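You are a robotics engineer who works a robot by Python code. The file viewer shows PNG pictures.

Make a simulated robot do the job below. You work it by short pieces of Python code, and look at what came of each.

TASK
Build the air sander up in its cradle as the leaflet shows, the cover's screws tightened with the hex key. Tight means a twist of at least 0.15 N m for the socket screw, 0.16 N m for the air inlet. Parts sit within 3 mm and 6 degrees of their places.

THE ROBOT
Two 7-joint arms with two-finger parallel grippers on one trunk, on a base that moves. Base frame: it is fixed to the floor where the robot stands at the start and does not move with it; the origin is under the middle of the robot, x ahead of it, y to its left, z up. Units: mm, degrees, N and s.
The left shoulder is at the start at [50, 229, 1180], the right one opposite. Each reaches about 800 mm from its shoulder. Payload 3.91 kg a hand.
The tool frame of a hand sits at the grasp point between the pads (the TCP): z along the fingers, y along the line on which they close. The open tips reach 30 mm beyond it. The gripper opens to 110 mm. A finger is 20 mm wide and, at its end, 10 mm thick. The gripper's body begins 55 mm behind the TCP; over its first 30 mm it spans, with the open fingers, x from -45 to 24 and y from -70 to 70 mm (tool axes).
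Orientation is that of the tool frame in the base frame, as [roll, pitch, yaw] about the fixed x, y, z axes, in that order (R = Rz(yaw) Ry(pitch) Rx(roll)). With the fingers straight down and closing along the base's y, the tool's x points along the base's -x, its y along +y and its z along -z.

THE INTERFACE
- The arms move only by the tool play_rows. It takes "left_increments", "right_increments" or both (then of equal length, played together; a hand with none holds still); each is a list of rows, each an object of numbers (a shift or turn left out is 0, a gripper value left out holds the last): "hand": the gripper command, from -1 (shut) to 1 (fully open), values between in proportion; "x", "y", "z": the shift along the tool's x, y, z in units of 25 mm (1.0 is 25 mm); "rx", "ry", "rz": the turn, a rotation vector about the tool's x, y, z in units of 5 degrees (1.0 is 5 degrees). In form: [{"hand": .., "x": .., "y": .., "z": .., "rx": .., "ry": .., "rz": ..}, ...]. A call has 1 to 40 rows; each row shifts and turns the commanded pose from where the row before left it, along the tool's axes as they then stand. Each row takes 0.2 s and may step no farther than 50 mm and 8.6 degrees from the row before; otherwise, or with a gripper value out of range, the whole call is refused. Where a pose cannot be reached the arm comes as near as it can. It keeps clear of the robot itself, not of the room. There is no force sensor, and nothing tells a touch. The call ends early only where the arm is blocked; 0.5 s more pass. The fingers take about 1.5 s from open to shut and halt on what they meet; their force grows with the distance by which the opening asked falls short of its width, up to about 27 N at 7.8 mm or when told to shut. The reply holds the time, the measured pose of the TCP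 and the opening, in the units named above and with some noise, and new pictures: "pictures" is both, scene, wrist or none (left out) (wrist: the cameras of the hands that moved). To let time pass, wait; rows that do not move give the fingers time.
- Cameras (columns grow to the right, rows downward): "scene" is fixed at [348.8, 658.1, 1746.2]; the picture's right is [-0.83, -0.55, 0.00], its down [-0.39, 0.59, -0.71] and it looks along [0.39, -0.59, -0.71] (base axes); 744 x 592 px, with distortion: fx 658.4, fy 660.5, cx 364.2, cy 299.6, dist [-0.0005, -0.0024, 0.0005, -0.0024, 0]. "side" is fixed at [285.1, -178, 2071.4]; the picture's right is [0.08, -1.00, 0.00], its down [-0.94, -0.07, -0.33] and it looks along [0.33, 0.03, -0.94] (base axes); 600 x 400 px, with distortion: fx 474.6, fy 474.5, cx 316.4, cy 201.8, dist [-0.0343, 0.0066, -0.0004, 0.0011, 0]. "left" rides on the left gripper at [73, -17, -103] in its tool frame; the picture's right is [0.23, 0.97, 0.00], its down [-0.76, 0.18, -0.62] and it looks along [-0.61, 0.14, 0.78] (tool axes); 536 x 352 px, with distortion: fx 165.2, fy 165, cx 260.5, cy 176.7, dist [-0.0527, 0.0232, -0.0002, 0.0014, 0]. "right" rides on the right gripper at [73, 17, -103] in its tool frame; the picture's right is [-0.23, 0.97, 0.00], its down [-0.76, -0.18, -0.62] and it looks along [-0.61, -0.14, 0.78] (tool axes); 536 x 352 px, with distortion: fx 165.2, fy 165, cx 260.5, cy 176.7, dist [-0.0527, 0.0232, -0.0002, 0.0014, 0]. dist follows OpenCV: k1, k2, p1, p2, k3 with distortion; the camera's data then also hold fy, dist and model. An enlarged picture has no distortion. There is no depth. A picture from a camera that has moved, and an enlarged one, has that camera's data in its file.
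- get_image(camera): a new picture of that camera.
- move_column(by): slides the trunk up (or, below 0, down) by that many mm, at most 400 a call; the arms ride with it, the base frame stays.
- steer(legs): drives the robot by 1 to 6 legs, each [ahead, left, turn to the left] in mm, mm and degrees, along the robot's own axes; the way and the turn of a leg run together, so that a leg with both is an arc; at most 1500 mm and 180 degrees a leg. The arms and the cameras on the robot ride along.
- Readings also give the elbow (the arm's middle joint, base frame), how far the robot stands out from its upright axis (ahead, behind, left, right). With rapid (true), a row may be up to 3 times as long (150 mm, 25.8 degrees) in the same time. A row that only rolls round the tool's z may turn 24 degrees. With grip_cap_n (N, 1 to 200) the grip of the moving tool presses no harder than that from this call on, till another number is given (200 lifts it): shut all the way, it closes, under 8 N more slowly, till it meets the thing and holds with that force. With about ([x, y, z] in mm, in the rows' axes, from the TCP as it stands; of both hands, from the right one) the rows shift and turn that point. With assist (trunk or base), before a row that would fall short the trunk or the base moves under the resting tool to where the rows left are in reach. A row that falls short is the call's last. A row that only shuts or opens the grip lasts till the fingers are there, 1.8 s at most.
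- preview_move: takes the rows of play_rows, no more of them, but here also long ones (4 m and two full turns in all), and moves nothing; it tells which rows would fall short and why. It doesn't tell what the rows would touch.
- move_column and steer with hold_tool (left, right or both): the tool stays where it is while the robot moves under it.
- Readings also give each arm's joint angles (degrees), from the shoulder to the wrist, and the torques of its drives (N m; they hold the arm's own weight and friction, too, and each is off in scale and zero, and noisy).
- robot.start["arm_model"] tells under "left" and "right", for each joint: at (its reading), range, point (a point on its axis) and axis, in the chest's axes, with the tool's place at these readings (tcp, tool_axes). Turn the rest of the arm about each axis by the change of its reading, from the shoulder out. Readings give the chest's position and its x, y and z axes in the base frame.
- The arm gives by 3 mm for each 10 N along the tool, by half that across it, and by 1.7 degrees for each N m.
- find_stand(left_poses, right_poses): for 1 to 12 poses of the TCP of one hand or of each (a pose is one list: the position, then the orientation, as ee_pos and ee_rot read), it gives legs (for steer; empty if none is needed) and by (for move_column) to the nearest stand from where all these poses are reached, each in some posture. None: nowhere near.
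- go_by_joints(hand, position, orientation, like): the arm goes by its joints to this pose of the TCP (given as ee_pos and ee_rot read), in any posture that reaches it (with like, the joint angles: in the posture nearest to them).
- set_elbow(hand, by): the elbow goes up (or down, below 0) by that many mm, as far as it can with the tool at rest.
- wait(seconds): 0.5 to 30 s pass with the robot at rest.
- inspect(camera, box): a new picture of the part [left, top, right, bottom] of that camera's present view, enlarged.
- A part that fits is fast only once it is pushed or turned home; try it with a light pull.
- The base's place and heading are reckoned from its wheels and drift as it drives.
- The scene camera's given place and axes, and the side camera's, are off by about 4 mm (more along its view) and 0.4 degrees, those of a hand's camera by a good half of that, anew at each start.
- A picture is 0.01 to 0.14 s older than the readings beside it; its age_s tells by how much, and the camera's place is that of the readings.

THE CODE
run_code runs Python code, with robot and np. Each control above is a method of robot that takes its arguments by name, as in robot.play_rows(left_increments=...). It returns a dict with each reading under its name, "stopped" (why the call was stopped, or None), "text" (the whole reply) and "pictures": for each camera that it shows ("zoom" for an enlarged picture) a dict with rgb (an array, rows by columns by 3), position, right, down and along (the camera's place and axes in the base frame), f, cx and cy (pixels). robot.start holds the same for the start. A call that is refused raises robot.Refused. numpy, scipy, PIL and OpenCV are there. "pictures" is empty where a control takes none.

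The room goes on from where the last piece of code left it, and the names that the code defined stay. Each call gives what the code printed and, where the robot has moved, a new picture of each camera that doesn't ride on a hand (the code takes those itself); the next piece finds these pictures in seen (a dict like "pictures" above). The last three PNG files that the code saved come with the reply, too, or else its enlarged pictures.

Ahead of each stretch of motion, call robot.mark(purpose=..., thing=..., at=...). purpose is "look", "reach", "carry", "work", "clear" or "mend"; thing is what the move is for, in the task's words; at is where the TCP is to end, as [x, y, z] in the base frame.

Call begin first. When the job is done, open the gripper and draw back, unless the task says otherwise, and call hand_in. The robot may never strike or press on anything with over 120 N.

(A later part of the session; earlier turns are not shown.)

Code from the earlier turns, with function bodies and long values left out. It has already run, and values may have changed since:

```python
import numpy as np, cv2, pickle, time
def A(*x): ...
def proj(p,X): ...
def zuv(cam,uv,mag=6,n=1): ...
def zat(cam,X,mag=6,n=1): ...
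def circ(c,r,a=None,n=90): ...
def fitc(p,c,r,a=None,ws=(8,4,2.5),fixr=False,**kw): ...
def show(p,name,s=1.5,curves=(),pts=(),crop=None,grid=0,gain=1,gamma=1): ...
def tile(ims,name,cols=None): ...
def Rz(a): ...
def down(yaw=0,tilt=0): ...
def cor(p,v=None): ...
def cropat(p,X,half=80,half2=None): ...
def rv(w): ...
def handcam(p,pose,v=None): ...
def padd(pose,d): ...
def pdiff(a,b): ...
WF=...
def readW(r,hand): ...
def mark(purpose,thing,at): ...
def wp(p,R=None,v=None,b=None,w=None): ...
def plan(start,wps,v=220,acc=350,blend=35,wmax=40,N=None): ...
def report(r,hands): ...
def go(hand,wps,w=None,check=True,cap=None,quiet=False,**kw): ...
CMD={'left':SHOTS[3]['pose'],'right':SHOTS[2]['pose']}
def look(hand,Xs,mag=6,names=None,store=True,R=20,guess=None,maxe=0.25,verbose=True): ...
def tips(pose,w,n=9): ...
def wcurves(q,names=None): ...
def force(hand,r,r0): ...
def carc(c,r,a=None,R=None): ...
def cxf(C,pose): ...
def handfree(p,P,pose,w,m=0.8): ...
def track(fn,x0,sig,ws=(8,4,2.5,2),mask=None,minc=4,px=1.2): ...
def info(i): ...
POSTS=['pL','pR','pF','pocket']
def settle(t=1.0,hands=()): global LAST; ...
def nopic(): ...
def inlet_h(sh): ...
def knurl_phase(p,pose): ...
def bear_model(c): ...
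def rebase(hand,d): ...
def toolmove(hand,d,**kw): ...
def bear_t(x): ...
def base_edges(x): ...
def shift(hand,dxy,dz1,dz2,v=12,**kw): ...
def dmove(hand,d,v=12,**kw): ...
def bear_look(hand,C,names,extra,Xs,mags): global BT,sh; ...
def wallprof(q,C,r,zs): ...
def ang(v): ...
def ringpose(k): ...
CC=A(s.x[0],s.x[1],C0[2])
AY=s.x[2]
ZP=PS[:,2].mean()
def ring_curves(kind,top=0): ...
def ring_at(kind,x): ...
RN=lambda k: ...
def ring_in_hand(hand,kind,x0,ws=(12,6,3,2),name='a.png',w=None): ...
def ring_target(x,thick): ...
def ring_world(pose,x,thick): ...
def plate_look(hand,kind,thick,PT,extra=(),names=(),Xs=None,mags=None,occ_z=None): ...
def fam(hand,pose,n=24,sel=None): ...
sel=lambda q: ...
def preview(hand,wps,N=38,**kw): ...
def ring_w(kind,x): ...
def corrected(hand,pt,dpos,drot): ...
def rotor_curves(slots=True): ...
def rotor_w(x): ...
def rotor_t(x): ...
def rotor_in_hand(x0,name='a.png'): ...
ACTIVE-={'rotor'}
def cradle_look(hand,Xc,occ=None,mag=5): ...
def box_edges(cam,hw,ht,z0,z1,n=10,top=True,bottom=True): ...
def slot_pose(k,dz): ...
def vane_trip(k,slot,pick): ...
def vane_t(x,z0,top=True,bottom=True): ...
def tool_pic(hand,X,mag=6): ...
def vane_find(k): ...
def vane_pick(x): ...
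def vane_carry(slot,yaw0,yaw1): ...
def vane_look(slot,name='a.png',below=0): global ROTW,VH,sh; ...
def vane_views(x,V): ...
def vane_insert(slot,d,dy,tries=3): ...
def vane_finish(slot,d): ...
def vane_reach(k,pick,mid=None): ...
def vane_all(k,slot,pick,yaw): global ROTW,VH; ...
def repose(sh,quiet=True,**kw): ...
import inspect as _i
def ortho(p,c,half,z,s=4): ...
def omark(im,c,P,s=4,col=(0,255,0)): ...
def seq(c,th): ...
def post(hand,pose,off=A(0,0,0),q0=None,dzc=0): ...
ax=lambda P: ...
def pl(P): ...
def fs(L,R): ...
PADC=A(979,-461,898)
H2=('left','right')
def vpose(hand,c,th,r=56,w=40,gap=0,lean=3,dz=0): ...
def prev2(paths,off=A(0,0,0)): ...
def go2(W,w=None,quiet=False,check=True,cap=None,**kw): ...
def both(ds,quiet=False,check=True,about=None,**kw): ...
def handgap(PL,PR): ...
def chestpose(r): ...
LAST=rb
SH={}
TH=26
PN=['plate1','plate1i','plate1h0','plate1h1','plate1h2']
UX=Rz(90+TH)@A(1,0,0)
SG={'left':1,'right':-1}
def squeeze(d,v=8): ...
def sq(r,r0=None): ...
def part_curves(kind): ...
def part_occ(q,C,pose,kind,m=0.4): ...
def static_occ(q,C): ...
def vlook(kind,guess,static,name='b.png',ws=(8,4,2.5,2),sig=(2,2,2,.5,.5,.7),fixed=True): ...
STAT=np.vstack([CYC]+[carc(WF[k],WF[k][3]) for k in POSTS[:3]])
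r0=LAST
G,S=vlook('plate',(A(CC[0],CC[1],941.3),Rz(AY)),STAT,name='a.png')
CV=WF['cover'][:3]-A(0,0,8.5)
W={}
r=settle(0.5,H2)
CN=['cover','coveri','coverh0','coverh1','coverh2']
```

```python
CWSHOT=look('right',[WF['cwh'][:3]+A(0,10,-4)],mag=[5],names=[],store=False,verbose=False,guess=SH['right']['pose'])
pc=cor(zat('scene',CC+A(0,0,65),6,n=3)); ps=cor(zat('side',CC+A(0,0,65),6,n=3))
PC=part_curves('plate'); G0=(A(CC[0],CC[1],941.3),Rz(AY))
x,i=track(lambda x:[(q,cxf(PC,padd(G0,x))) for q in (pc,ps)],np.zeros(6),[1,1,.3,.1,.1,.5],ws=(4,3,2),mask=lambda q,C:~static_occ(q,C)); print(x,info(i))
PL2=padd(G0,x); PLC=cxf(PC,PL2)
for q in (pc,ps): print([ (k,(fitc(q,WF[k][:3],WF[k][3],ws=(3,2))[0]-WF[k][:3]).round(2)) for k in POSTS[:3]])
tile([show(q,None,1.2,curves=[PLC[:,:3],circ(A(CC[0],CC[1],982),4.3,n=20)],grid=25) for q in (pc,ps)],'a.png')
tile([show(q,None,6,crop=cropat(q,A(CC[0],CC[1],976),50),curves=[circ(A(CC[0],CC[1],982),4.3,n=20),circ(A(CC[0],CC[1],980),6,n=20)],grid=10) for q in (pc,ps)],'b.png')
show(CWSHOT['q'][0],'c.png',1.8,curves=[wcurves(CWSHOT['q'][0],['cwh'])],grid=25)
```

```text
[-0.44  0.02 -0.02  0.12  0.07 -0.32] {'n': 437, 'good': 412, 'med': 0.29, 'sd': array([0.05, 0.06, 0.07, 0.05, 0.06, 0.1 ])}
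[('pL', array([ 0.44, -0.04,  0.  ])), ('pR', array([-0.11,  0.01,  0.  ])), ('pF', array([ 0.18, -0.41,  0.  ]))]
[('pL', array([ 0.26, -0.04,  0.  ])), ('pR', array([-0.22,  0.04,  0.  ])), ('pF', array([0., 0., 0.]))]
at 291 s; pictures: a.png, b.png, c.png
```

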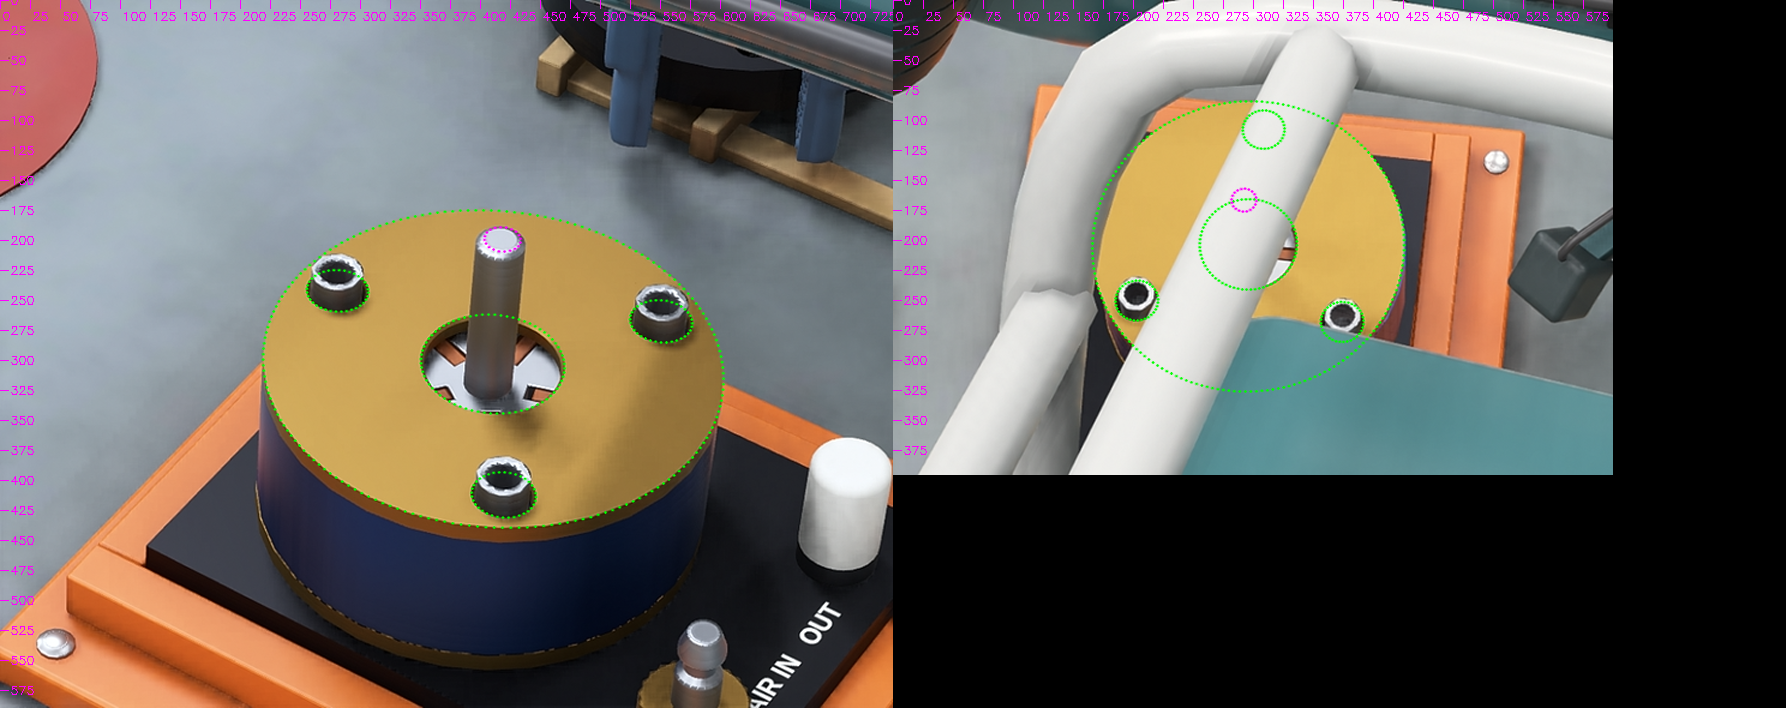

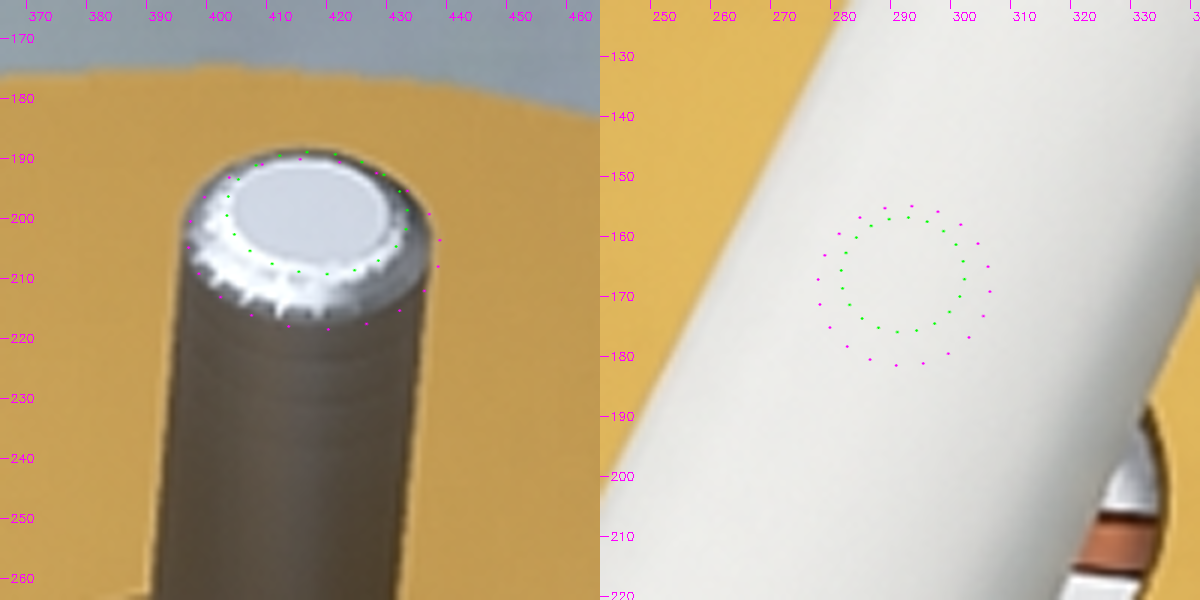

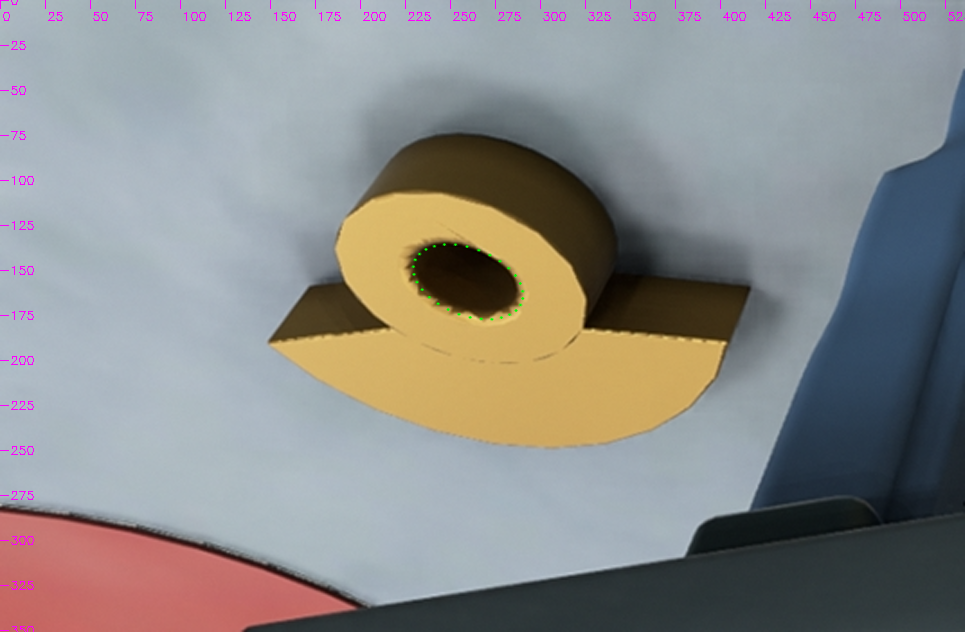

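```python
CORR={'left':A(-0.5,0,0.7),'right':A(0.1,0.3,-0.4)}
r=go2({h:[wp(CMD[h][0]-UX*SG[h]*13.3+CORR[h],CMD[h][1])] for h in H2},v=11,quiet=True); r=settle(0.5); sq(r); R1=r
mark('carry','cover',vpose('left',A(CC[0],CC[1],948),TH)[0])
r=both([wp(A(0,0,15))],v=25,acc=80,quiet=True); r=settle(0.5,H2); sq(r); print('weight',[force(h,r,R1) for h in H2])
G=(WF['cover'][:3]+A(0,0,13),Rz(-1.7))
G,S=vlook('cover',G,np.vstack([carc(WF[k],WF[k][3]) for k in ('cwh',)]),name='a.png')
```

```text
left F [-9.68 20.32  4.78] along 22.5 wrist 19.6 w 39.9 | right F [  8.01 -18.93   4.76] along 20.5 wrist 18.1 w 40.1
 left t=295.6 cmd [ 747.35 -286.21  919.63] read-cmd [-2.71  4.05 -3.23  1.93  0.83 -0.09] w=40.0 q=[81, -7, -109, 78, 84, -70, 23] tq=[16.06, -5.23, 10.64, -0.96, -1.38, 3.78, -0.04]
 right t=295.6 cmd [ 796.53 -385.5   918.53] read-cmd [ 3.32 -8.35  0.17 -1.44 -0.92  0.  ] w=40.4 q=[71, 49, -93, 100, -105, 74, 118] tq=[11.05, -11.3, 5.24, 5.23, 3.69, -1.93, -0.2]
left F [-9.19 19.15 -0.43] along 21.2 wrist 18.7 w 40.0 | right F [  7.67 -21.1    1.9 ] along 22.3 wrist 19.8 w 40.4
weight [array([ 0.06, -1.29, -4.78]), array([-0.48, -2.18, -2.76])]
cover top [ 771.53 -337.05  900.01] -CC [  52.3  -242.55] rot-AY [-0.    0.05  0.12] tips under top [-14.3 -11.7] hands [ 0.13 -0.   -0.38] [-0.88 -0.12 -0.54] {'n': 373, 'good': 369, 'med': 0.24} [0.49 0.61 0.76 0.41 0.41 0.39]
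at 296 s; pictures: scene, side, a.png
```

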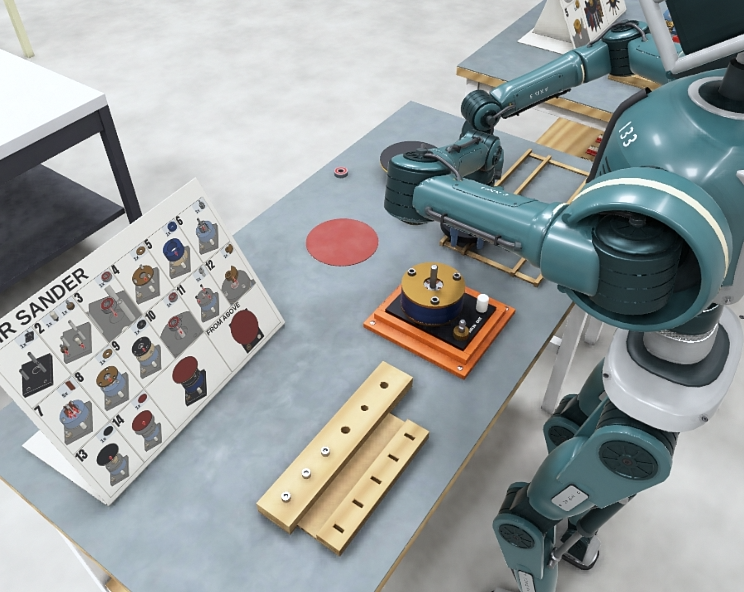

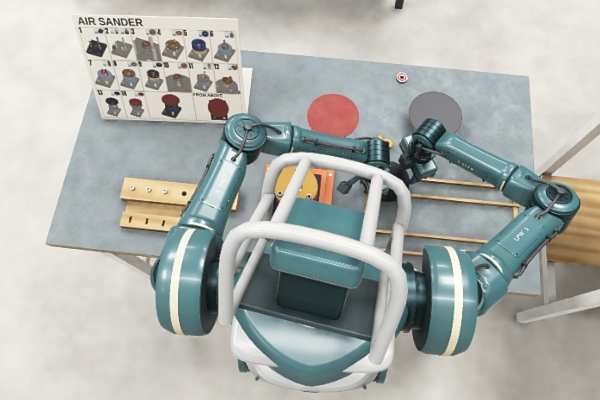

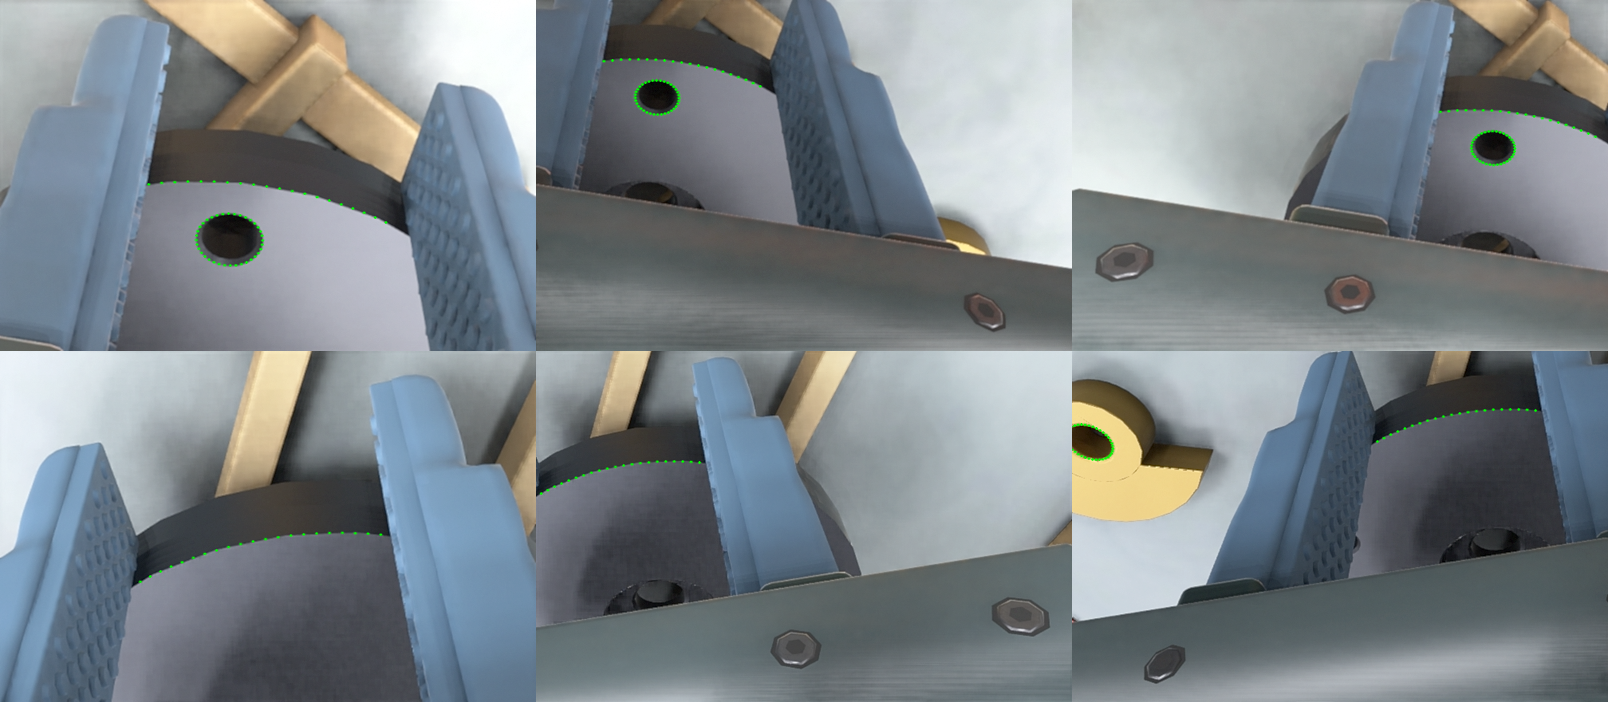

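```python
STAT2=np.vstack([PLC]+[carc(WF[k],WF[k][3]) for k in POSTS[:3]])
d=A(CC[0]-0.3,CC[1]+.2,982.3+15+5.5)-G[0]; top=1016-G[0][2]
r=both([wp(A(0,0,top*.6),b=35),wp(A(d[0]*.3,d[1]*.3,top),b=50),wp(A(d[0],d[1],top),b=10),wp(d,v=25)],v=90,acc=90,quiet=True); r=settle(0.6,H2)
G=(G[0]+d,G[1]); G,S=vlook('cover',G,STAT2,name='a.png')
```

```text
left t=301.4 cmd [ 694.75  -43.45 1022.42] read-cmd [-1.72  5.32 -2.32  1.89  1.14 -0.1 ] w=40.6 q=[94, 42, -107, 128, 84, -76, 22] tq=[13.33, -4.24, 10.14, -0.83, -1.54, 3.98, 0.03]
 right t=301.4 cmd [ 743.93 -142.75 1021.32] read-cmd [ 3.62 -8.99 -0.82 -1.53 -0.97 -0.2 ] w=41.0 q=[81, 14, -90, 100, -99, 88, 151] tq=[12.58, -14.17, 7.21, 2.81, 2.39, -3.92, -0.32]
cover top [ 719.33  -94.09 1004.01] -CC [0.11 0.4 ] rot-AY [0.13 0.18 0.19] tips under top [-13.3 -12.1] hands [-0.64  0.09  0.91] [-0.35  1.59  0.86] {'n': 571, 'good': 525, 'med': 0.34} [0.3  0.29 0.24 0.4  0.41 0.36]
at 301 s; pictures: scene, side, a.png
```

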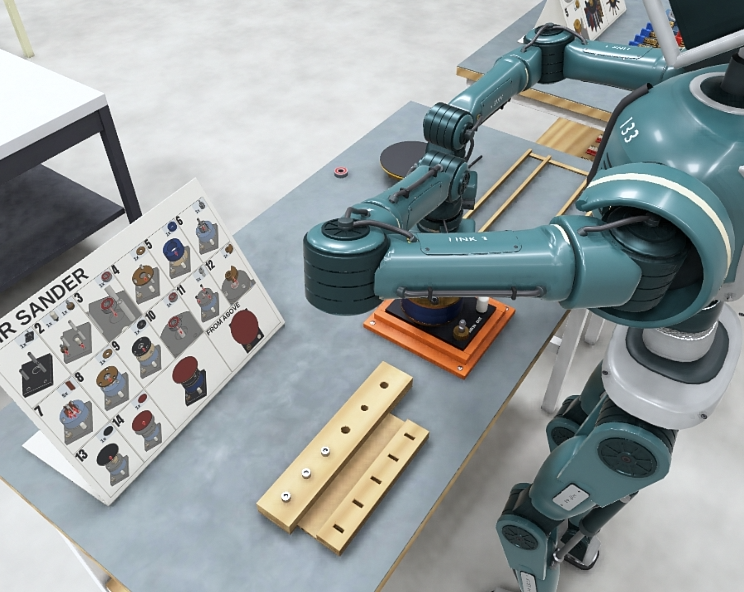

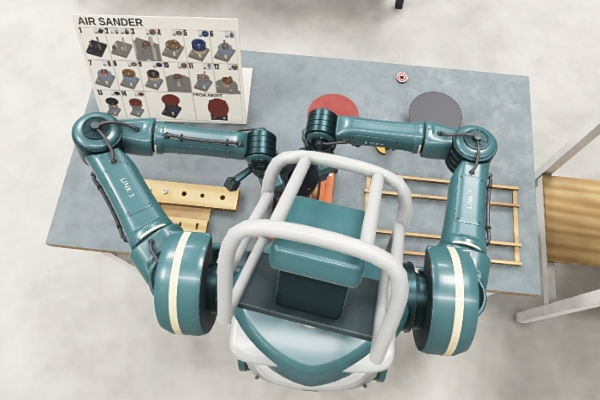

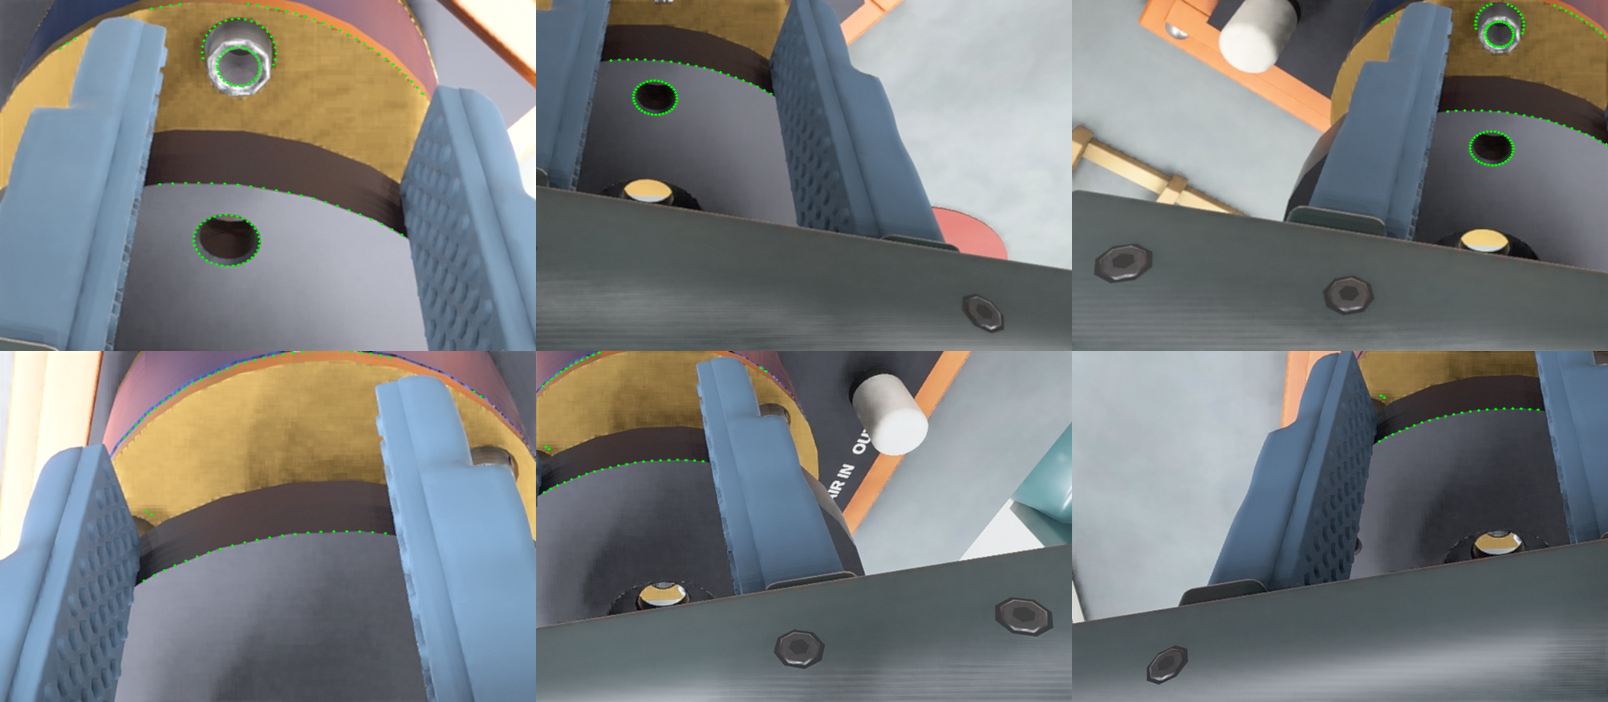

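```python
r0=LAST
dz=ZP+15+3.5-1003.2
r=both([wp(A(0,0,-12),v=15,b=2),wp(A(0,0,dz+8),v=30,b=2),wp(A(0,0,dz),v=15)],v=30,acc=60,quiet=True); r=settle(0.5)
print([force(h,r,r0) for h in H2])
G=(A(CC[0],CC[1]-.3,ZP+18.5),Rz(AY)); G,S=vlook('cover',G,STAT2,name='a.png',ws=(4,3,2))
```

```text
[array([ 0.55,  0.12, -2.93]), array([ 0.58, -0.27,  0.93])]
cover top [719.69 -93.76 963.59] -CC [0.46 0.73] rot-AY [ 0.36  0.18 -0.06] tips under top [-12.9 -11.5] hands [ 0.44 -0.08  0.23] [ 0.2  -0.59 -0.34] {'n': 477, 'good': 457, 'med': 0.25} [0.29 0.26 0.12 0.4  0.41 0.36]
at 304 s; pictures: scene, side, a.png
```

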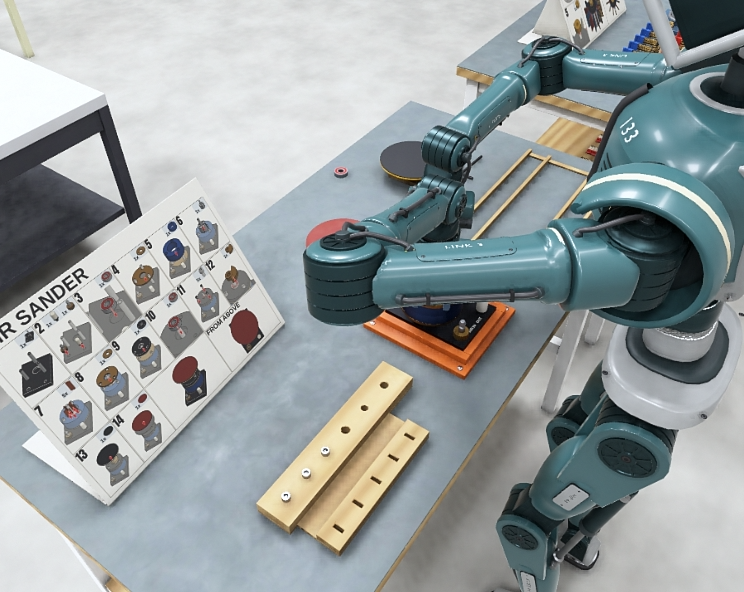

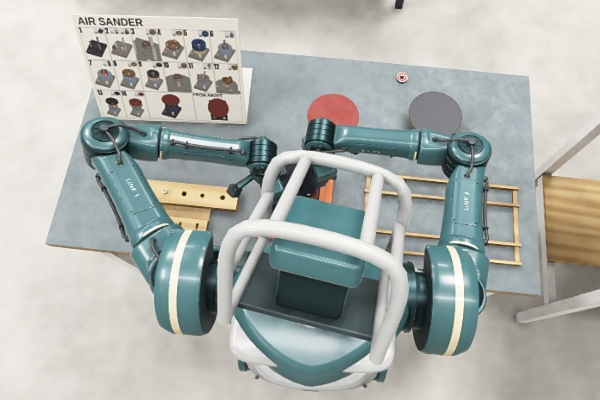

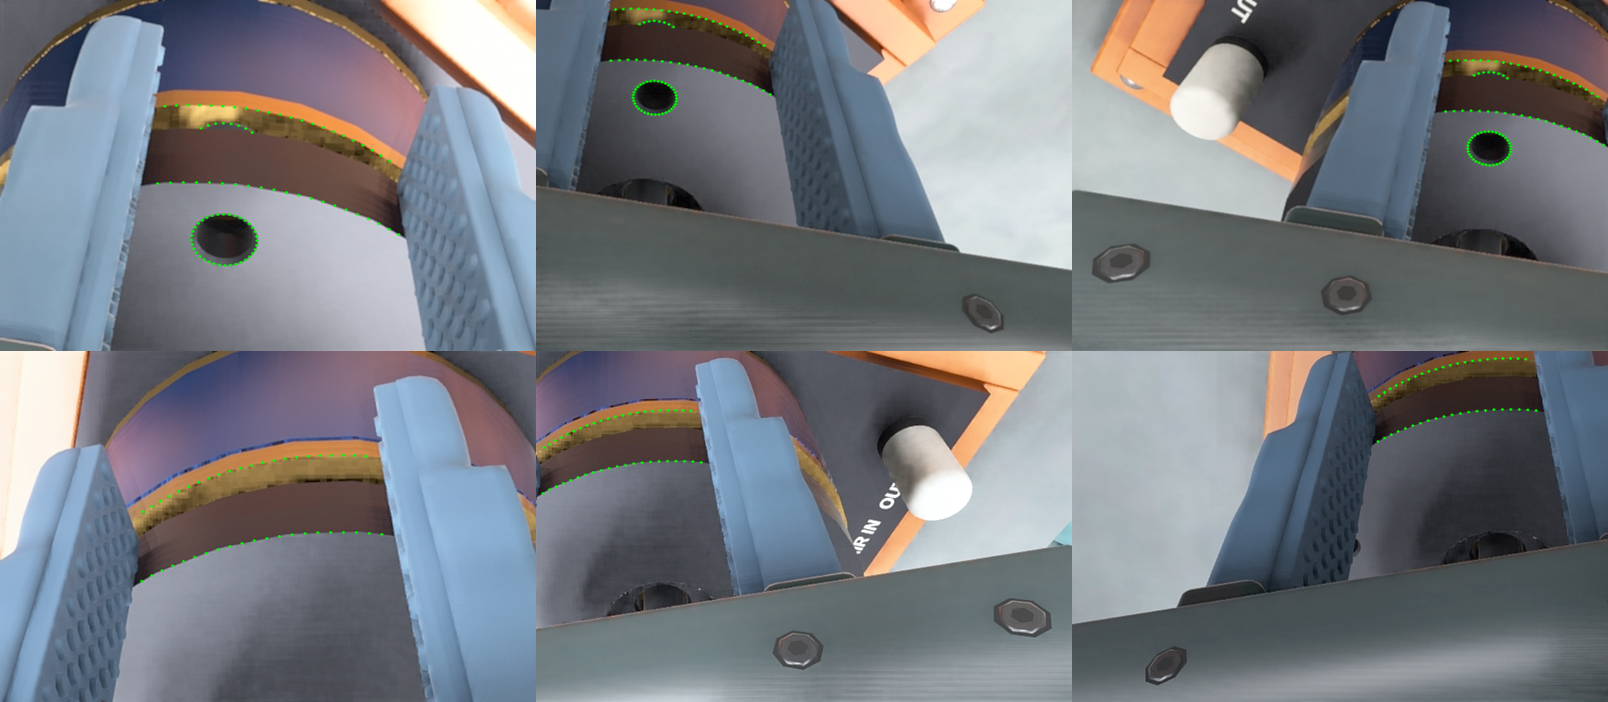

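```python
r0=LAST
r=both([wp(A(-0.5,-0.7,-0.8),b=.4),wp(A(-0.5,-0.7,-7.2))],v=7,quiet=True); r=settle(0.5)
print([force(h,r,r0) for h in H2])
G=(A(CC[0],CC[1],956.6),Rz(AY)); G,S=vlook('cover',G,STAT2,name='a.png',ws=(4,3,2))
```

```text
[array([1.46, 0.49, 0.98]), array([ 0.84, -0.49,  0.08])]
cover top [719.13 -94.89 957.11] -CC [-0.1 -0.4] rot-AY [ 0.3  -0.04 -0.36] tips under top [-13.2 -11.2] hands [-0.47 -0.17 -0.18] [0.58 0.32 0.06] {'n': 306, 'good': 297, 'med': 0.27} [0.6  0.53 0.59 0.42 0.41 0.38]
at 306 s; pictures: scene, side, a.png
```

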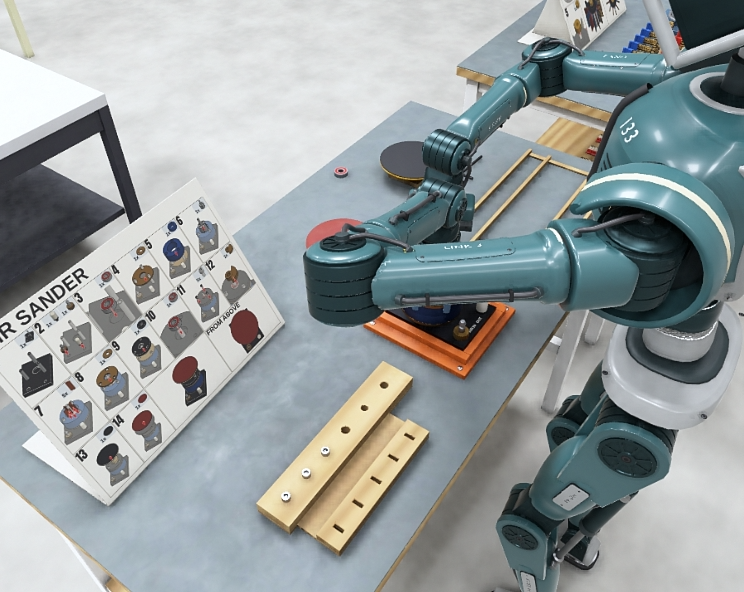

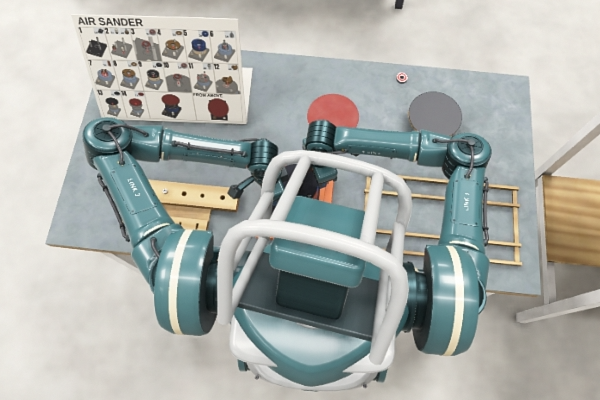

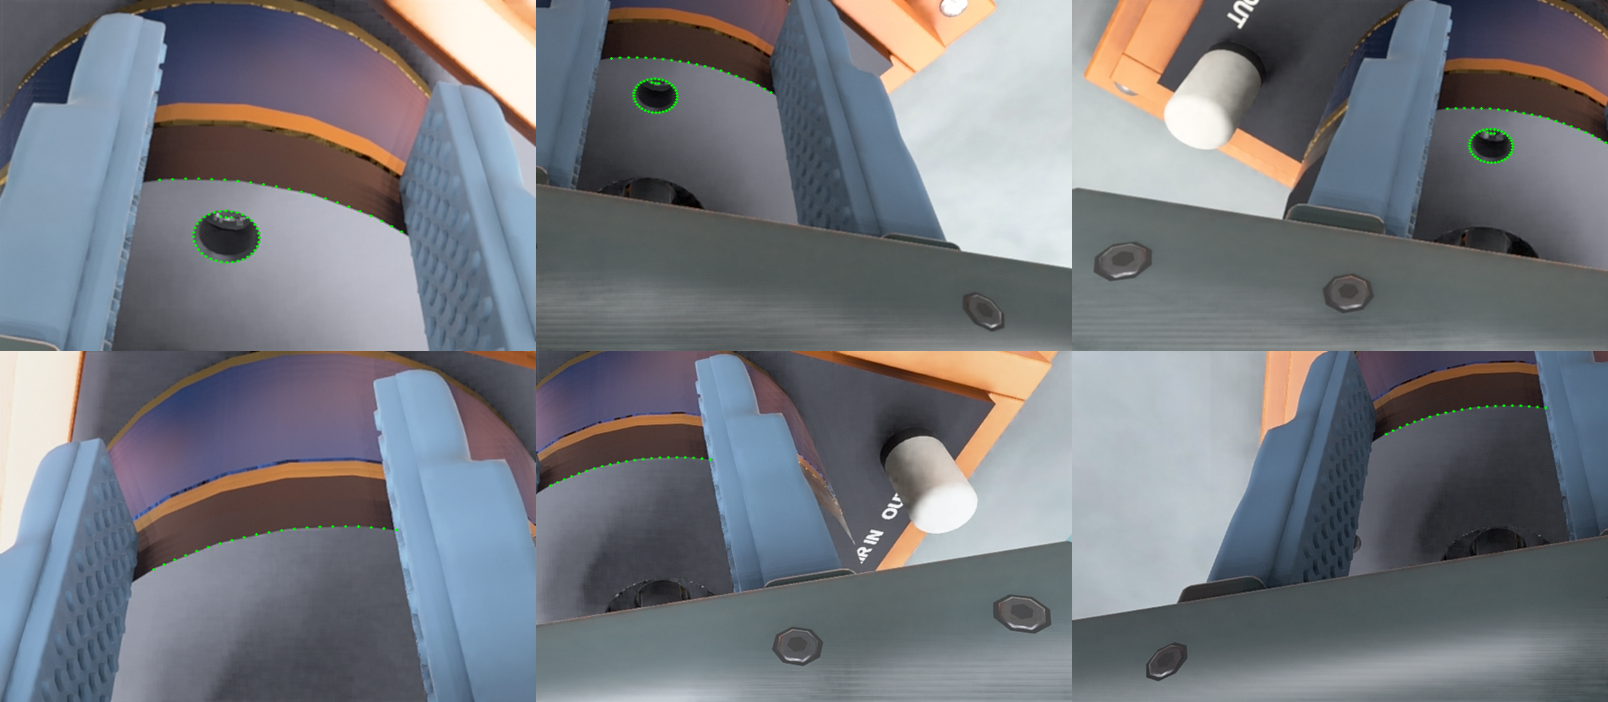

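```python
mark('clear','cover',CMD['left'][0]+UX*18+A(0,0,60))
r=go2({h:[wp(CMD[h][0]+A(0,0,-1.2),CMD[h][1],b=.5),wp(CMD[h][0]+UX*SG[h]*17+A(0,0,-1.2),CMD[h][1])] for h in H2},v=14,quiet=True)
for k in CN: ACTIVE.discard(k)
p=cor(zuv('scene',(620,300),1.6))
show(p,'a.png',1.5,curves=[np.array([[x,-170,z] for x in (357,407,457,507) for z in range(300,1500,20)]),np.array([[x,-170,z] for x in range(300,560,10) for z in (860,1000,1100,1265)])],grid=50)
print(r['chest position'])
```

```text
[355.1, -170.8, 1268.1]
at 308 s; pictures: scene, side, a.png
```

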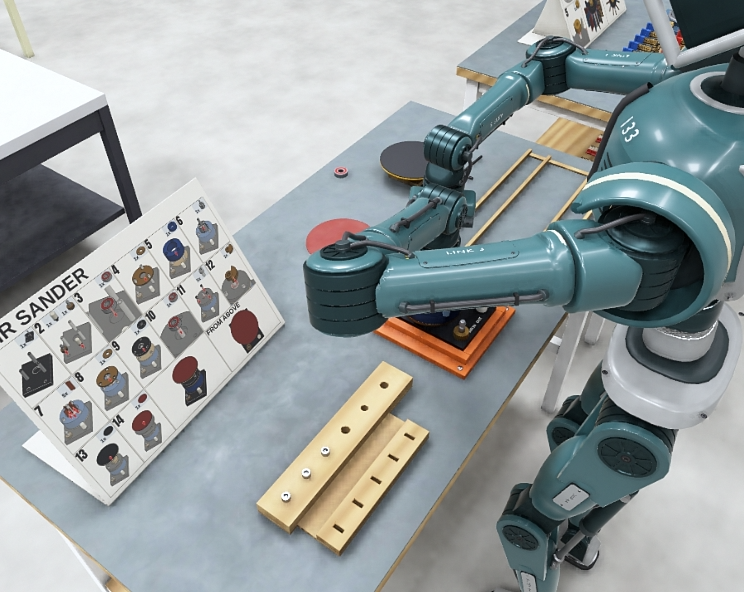

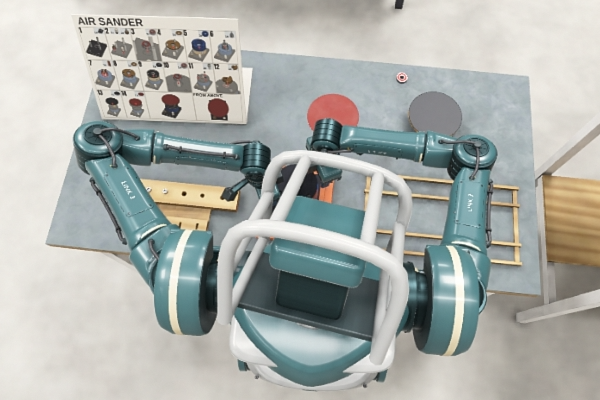

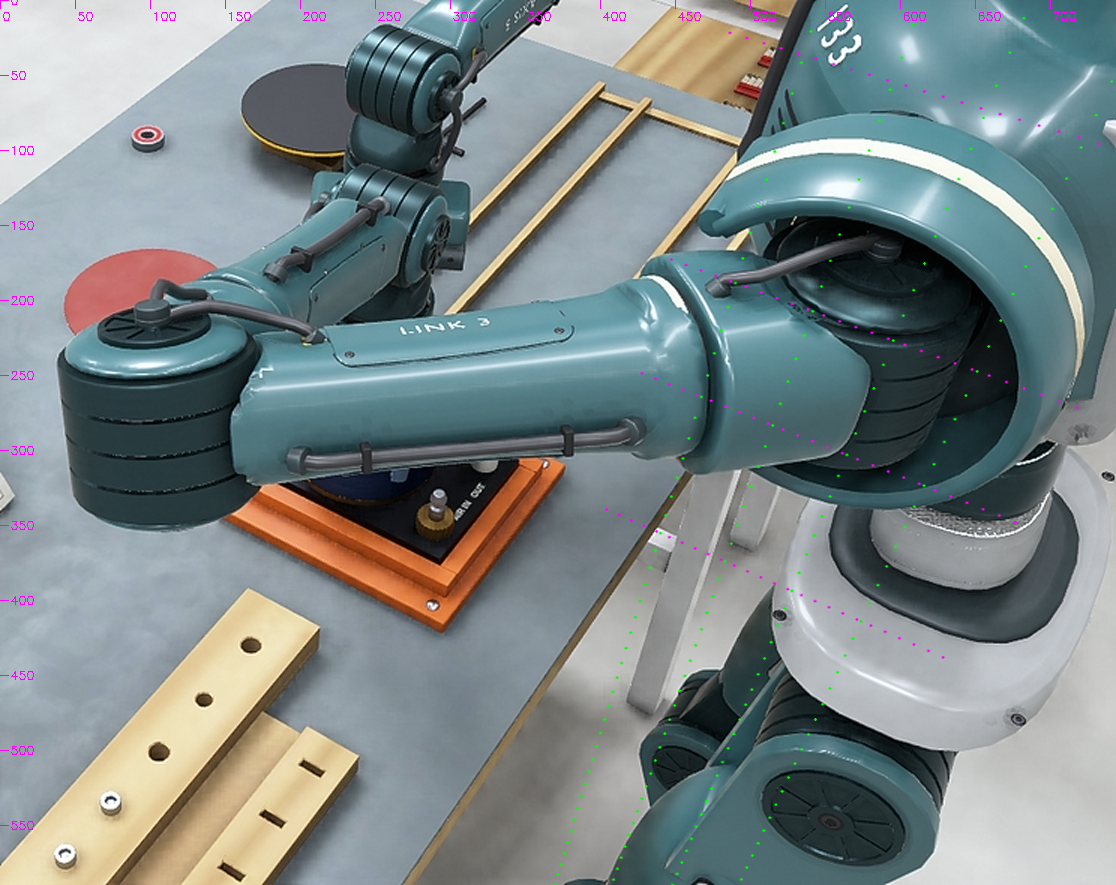

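```python
BR2=WF['bear2'][:3].copy(); TB=33
RB=down(-180,-TB)
# lowest corner of the fingers and the bearing's axis in the tool
corner=A(-10,0,30); print(RB@corner,RB@A(10,0,30))
GB=(A(BR2[0]-1.0,BR2[1],862.0)-RB@corner,RB); print('grasp',GB[0])
for nm,pt in (('body',A(-24,-70,-55)),('box',A(-45,-20,-55)),('box2',A(-45,-20,-105)),('cam',A(73,17,-103))): print(nm,GB[0]+RB@pt)
DZ=-150
hov=(GB[0]+A(-25,0,45),RB)
p,R=CMD['right']; pl_,Rl=CMD['left']
W={'right':[wp(A(p[0]+3,p[1]-6,1045),R,v=110,b=25),wp(hov[0]-A(0,0,DZ),RB,w=50)],'left':[wp(A(pl_[0]-2,pl_[1]+5,1030),Rl,v=110,b=30),wp(A(700,75,1035),down(-90),w=26)]}
N=max(len(plan(CMD[h],W[h],v=190,acc=200)[0]) for h in W); PP={h:plan(CMD[h],W[h],v=190,acc=200,N=N)[0] for h in W}
print(N,min(round(handgap(a,b)) for a,b in zip(PP['left'],PP['right'])),prev2(PP))
for az in (20,40,60):
    RP=down(-180+az,-TB); PB=(A(CC[0],CC[1],958)-RP@corner,RP)
    L=[(CMD['right'][0]+A(0,0,-90),CMD['right'][1]),hov,GB,(GB[0]+A(-60,0,90),RB),(PB[0]+A(0,0,60),RP),PB]
    print(az,prev2({'right':L},A(0,0,DZ)),post('right',PB,dzc=DZ,q0=np.array([90,20,-90,110,-90,60,30])))
print(post('right',GB,dzc=DZ,q0=np.array([90,20,-90,40,-90,60,30])))
```

```text
[  7.95   0.   -30.61] [ 24.73   0.   -19.71]
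grasp [1108.55 -372.26  892.61]
body [1058.46 -302.26  925.66]
box [1040.85 -352.26  914.22]
box2 [1013.62 -352.26  956.16]
cam [1113.67 -389.26 1018.75]
19 50 every row is in reach
20 every row is in reach [106, 7, -95, 121, -112, 82, 98]
40 every row is in reach [102, 15, -93, 124, -113, 73, 75]
60 every row is in reach [97, 21, -91, 123, -107, 64, 48]
[85, 13, -95, 31, -99, 52, 23]
at 308 s; pictures: scene, side
```

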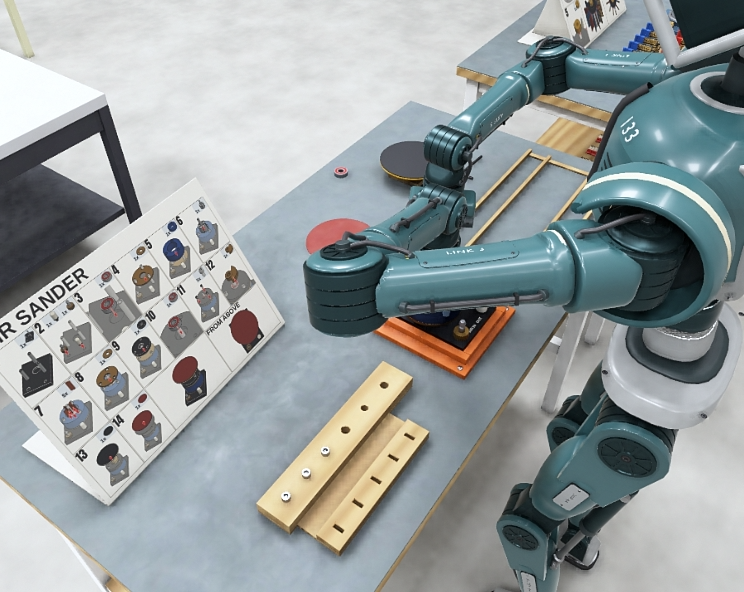

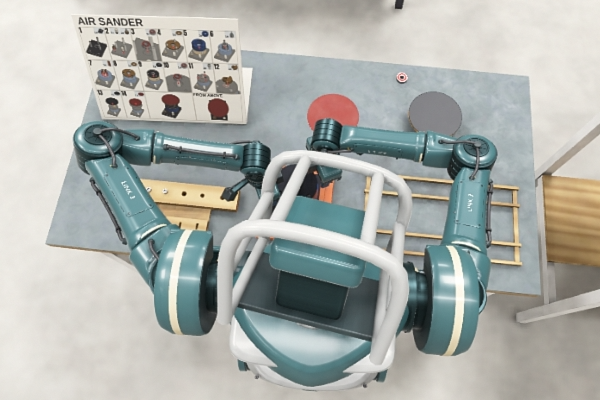

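```python
mark('reach','second bearing',GB[0])
r=go2(W,v=190,acc=200); z0=r['chest position'][2]
r=robot.move_column(by=DZ,hold_tool='left'); LAST=r; print(r['stopped'],z0,r['chest position'])
CMD['right']=(CMD['right'][0]+A(0,0,DZ),CMD['right'][1]); report(r,H2)
sh=look('right',[BR2,PADC+A(0,0,0),A(883,-560,862)],mag=[6,1.6,3],names=[],store=False,verbose=False)
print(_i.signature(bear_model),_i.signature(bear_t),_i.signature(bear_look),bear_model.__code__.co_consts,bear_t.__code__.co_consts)
tile([show(sh['base'],None,1.5),show(sh['q'][0],None,1.5,curves=[circ(BR2,15.9,n=40),tips(sh['pose'],50)])],'a.png')
```

```text
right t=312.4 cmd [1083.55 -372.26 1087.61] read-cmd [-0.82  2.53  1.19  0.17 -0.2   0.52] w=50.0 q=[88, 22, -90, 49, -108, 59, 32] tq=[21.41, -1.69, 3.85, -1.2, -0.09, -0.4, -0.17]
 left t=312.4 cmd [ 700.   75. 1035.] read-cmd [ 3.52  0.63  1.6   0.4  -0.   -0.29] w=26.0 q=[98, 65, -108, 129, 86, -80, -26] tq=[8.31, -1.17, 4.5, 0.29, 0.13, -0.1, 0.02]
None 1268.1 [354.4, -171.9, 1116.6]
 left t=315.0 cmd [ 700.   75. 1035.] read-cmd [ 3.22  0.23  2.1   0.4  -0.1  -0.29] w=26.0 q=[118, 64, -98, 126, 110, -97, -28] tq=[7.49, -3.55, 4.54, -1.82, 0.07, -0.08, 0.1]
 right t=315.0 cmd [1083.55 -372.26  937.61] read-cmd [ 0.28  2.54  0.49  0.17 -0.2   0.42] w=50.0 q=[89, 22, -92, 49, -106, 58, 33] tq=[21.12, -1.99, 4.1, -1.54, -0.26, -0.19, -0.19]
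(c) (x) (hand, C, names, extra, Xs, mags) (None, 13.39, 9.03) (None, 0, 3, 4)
at 315 s; pictures: scene, side, a.png
```

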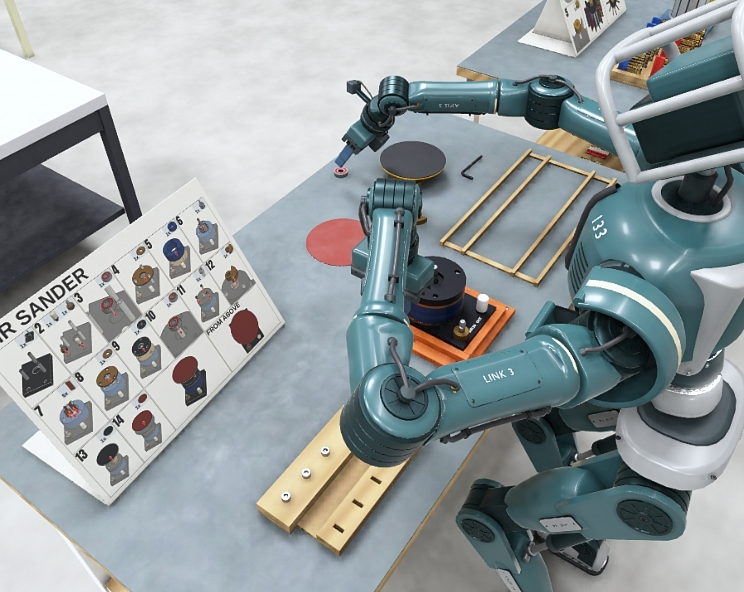

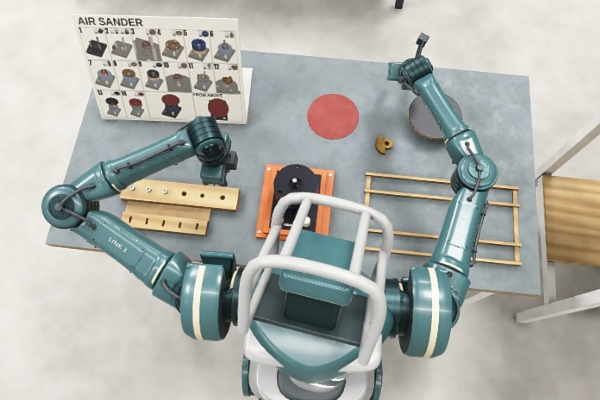

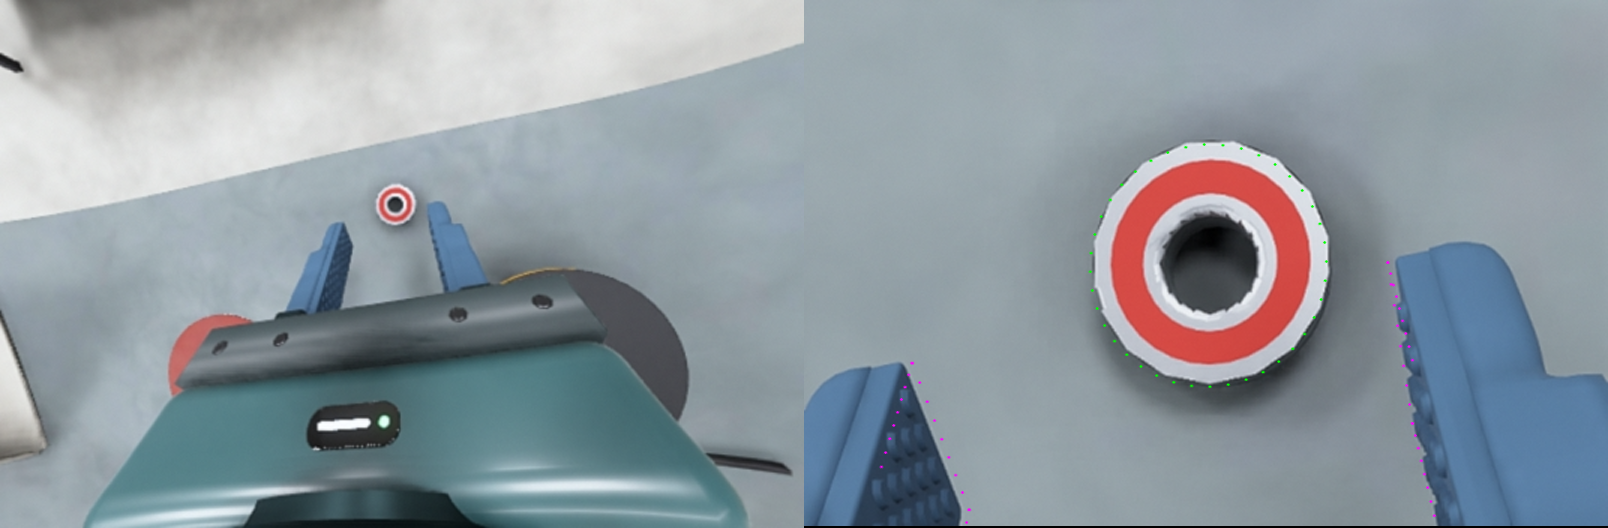

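```python
def bearfit(hand,guess,R=None,w=None,sig=(3,3,3,.05,.05)):
    """the bearing's top centre, relative to the TCP in base axes"""
    R=readW(LAST,hand)[1] if R is None else R; P=(np.zeros(3),R); w=LAST[hand+'_width']
    base=robot.get_image(camera=hand)['pictures'][hand]; base['cam']=hand
    q=handcam(zuv(hand,proj(handcam(base,P),guess)[0],6,n=2),P)
    C=np.vstack([carc((0,0,.4),r,np.arange(0,360,5.)) for r in(13.39,9.03)])
    x,i=track(lambda x:[(q,cxf(C,(x[:3],rv([x[3],x[4],0]))))],np.r_[guess,0,0],sig,ws=(9,5,3,2),mask=lambda p,C:handfree(p,C,P,w,.5))
    print(' bearing-TCP',x,info(i)); return x,q,cxf(C,(x[:3],rv([x[3],x[4],0])))
r=go('right',[wp(GB[0]+A(-3,-1.5,16),RB,b=8,w=46),wp(GB[0]+A(0,-1.8,5),RB,v=18)],v=60,acc=120,quiet=True); r=settle(0.5,['right'])
want=BR2-GB[0]; print('want',want)
x,q,C=bearfit('right',BR2-readW(r,'right')[0]); show(q,'a.png',1.5,curves=[C[:,:3]])
```

```text
right t=317.5 cmd [1108.55 -374.06  897.61] read-cmd [ 0.38  2.97  1.19  0.17 -0.2   0.52] w=45.9 q=[84, 12, -90, 30, -103, 53, 22] tq=[22.54, -0.89, 2.51, -1.06, -0.09, -0.31, -0.16]
want [  8.95   0.   -23.23]
 bearing-TCP [  9.26  -1.56 -28.84  -0.     0.  ] {'n': 144, 'good': 144, 'med': 0.2, 'sd': array([0.03, 0.04, 0.24, 0.05, 0.05])}
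at 317 s; pictures: scene, side, a.png
```

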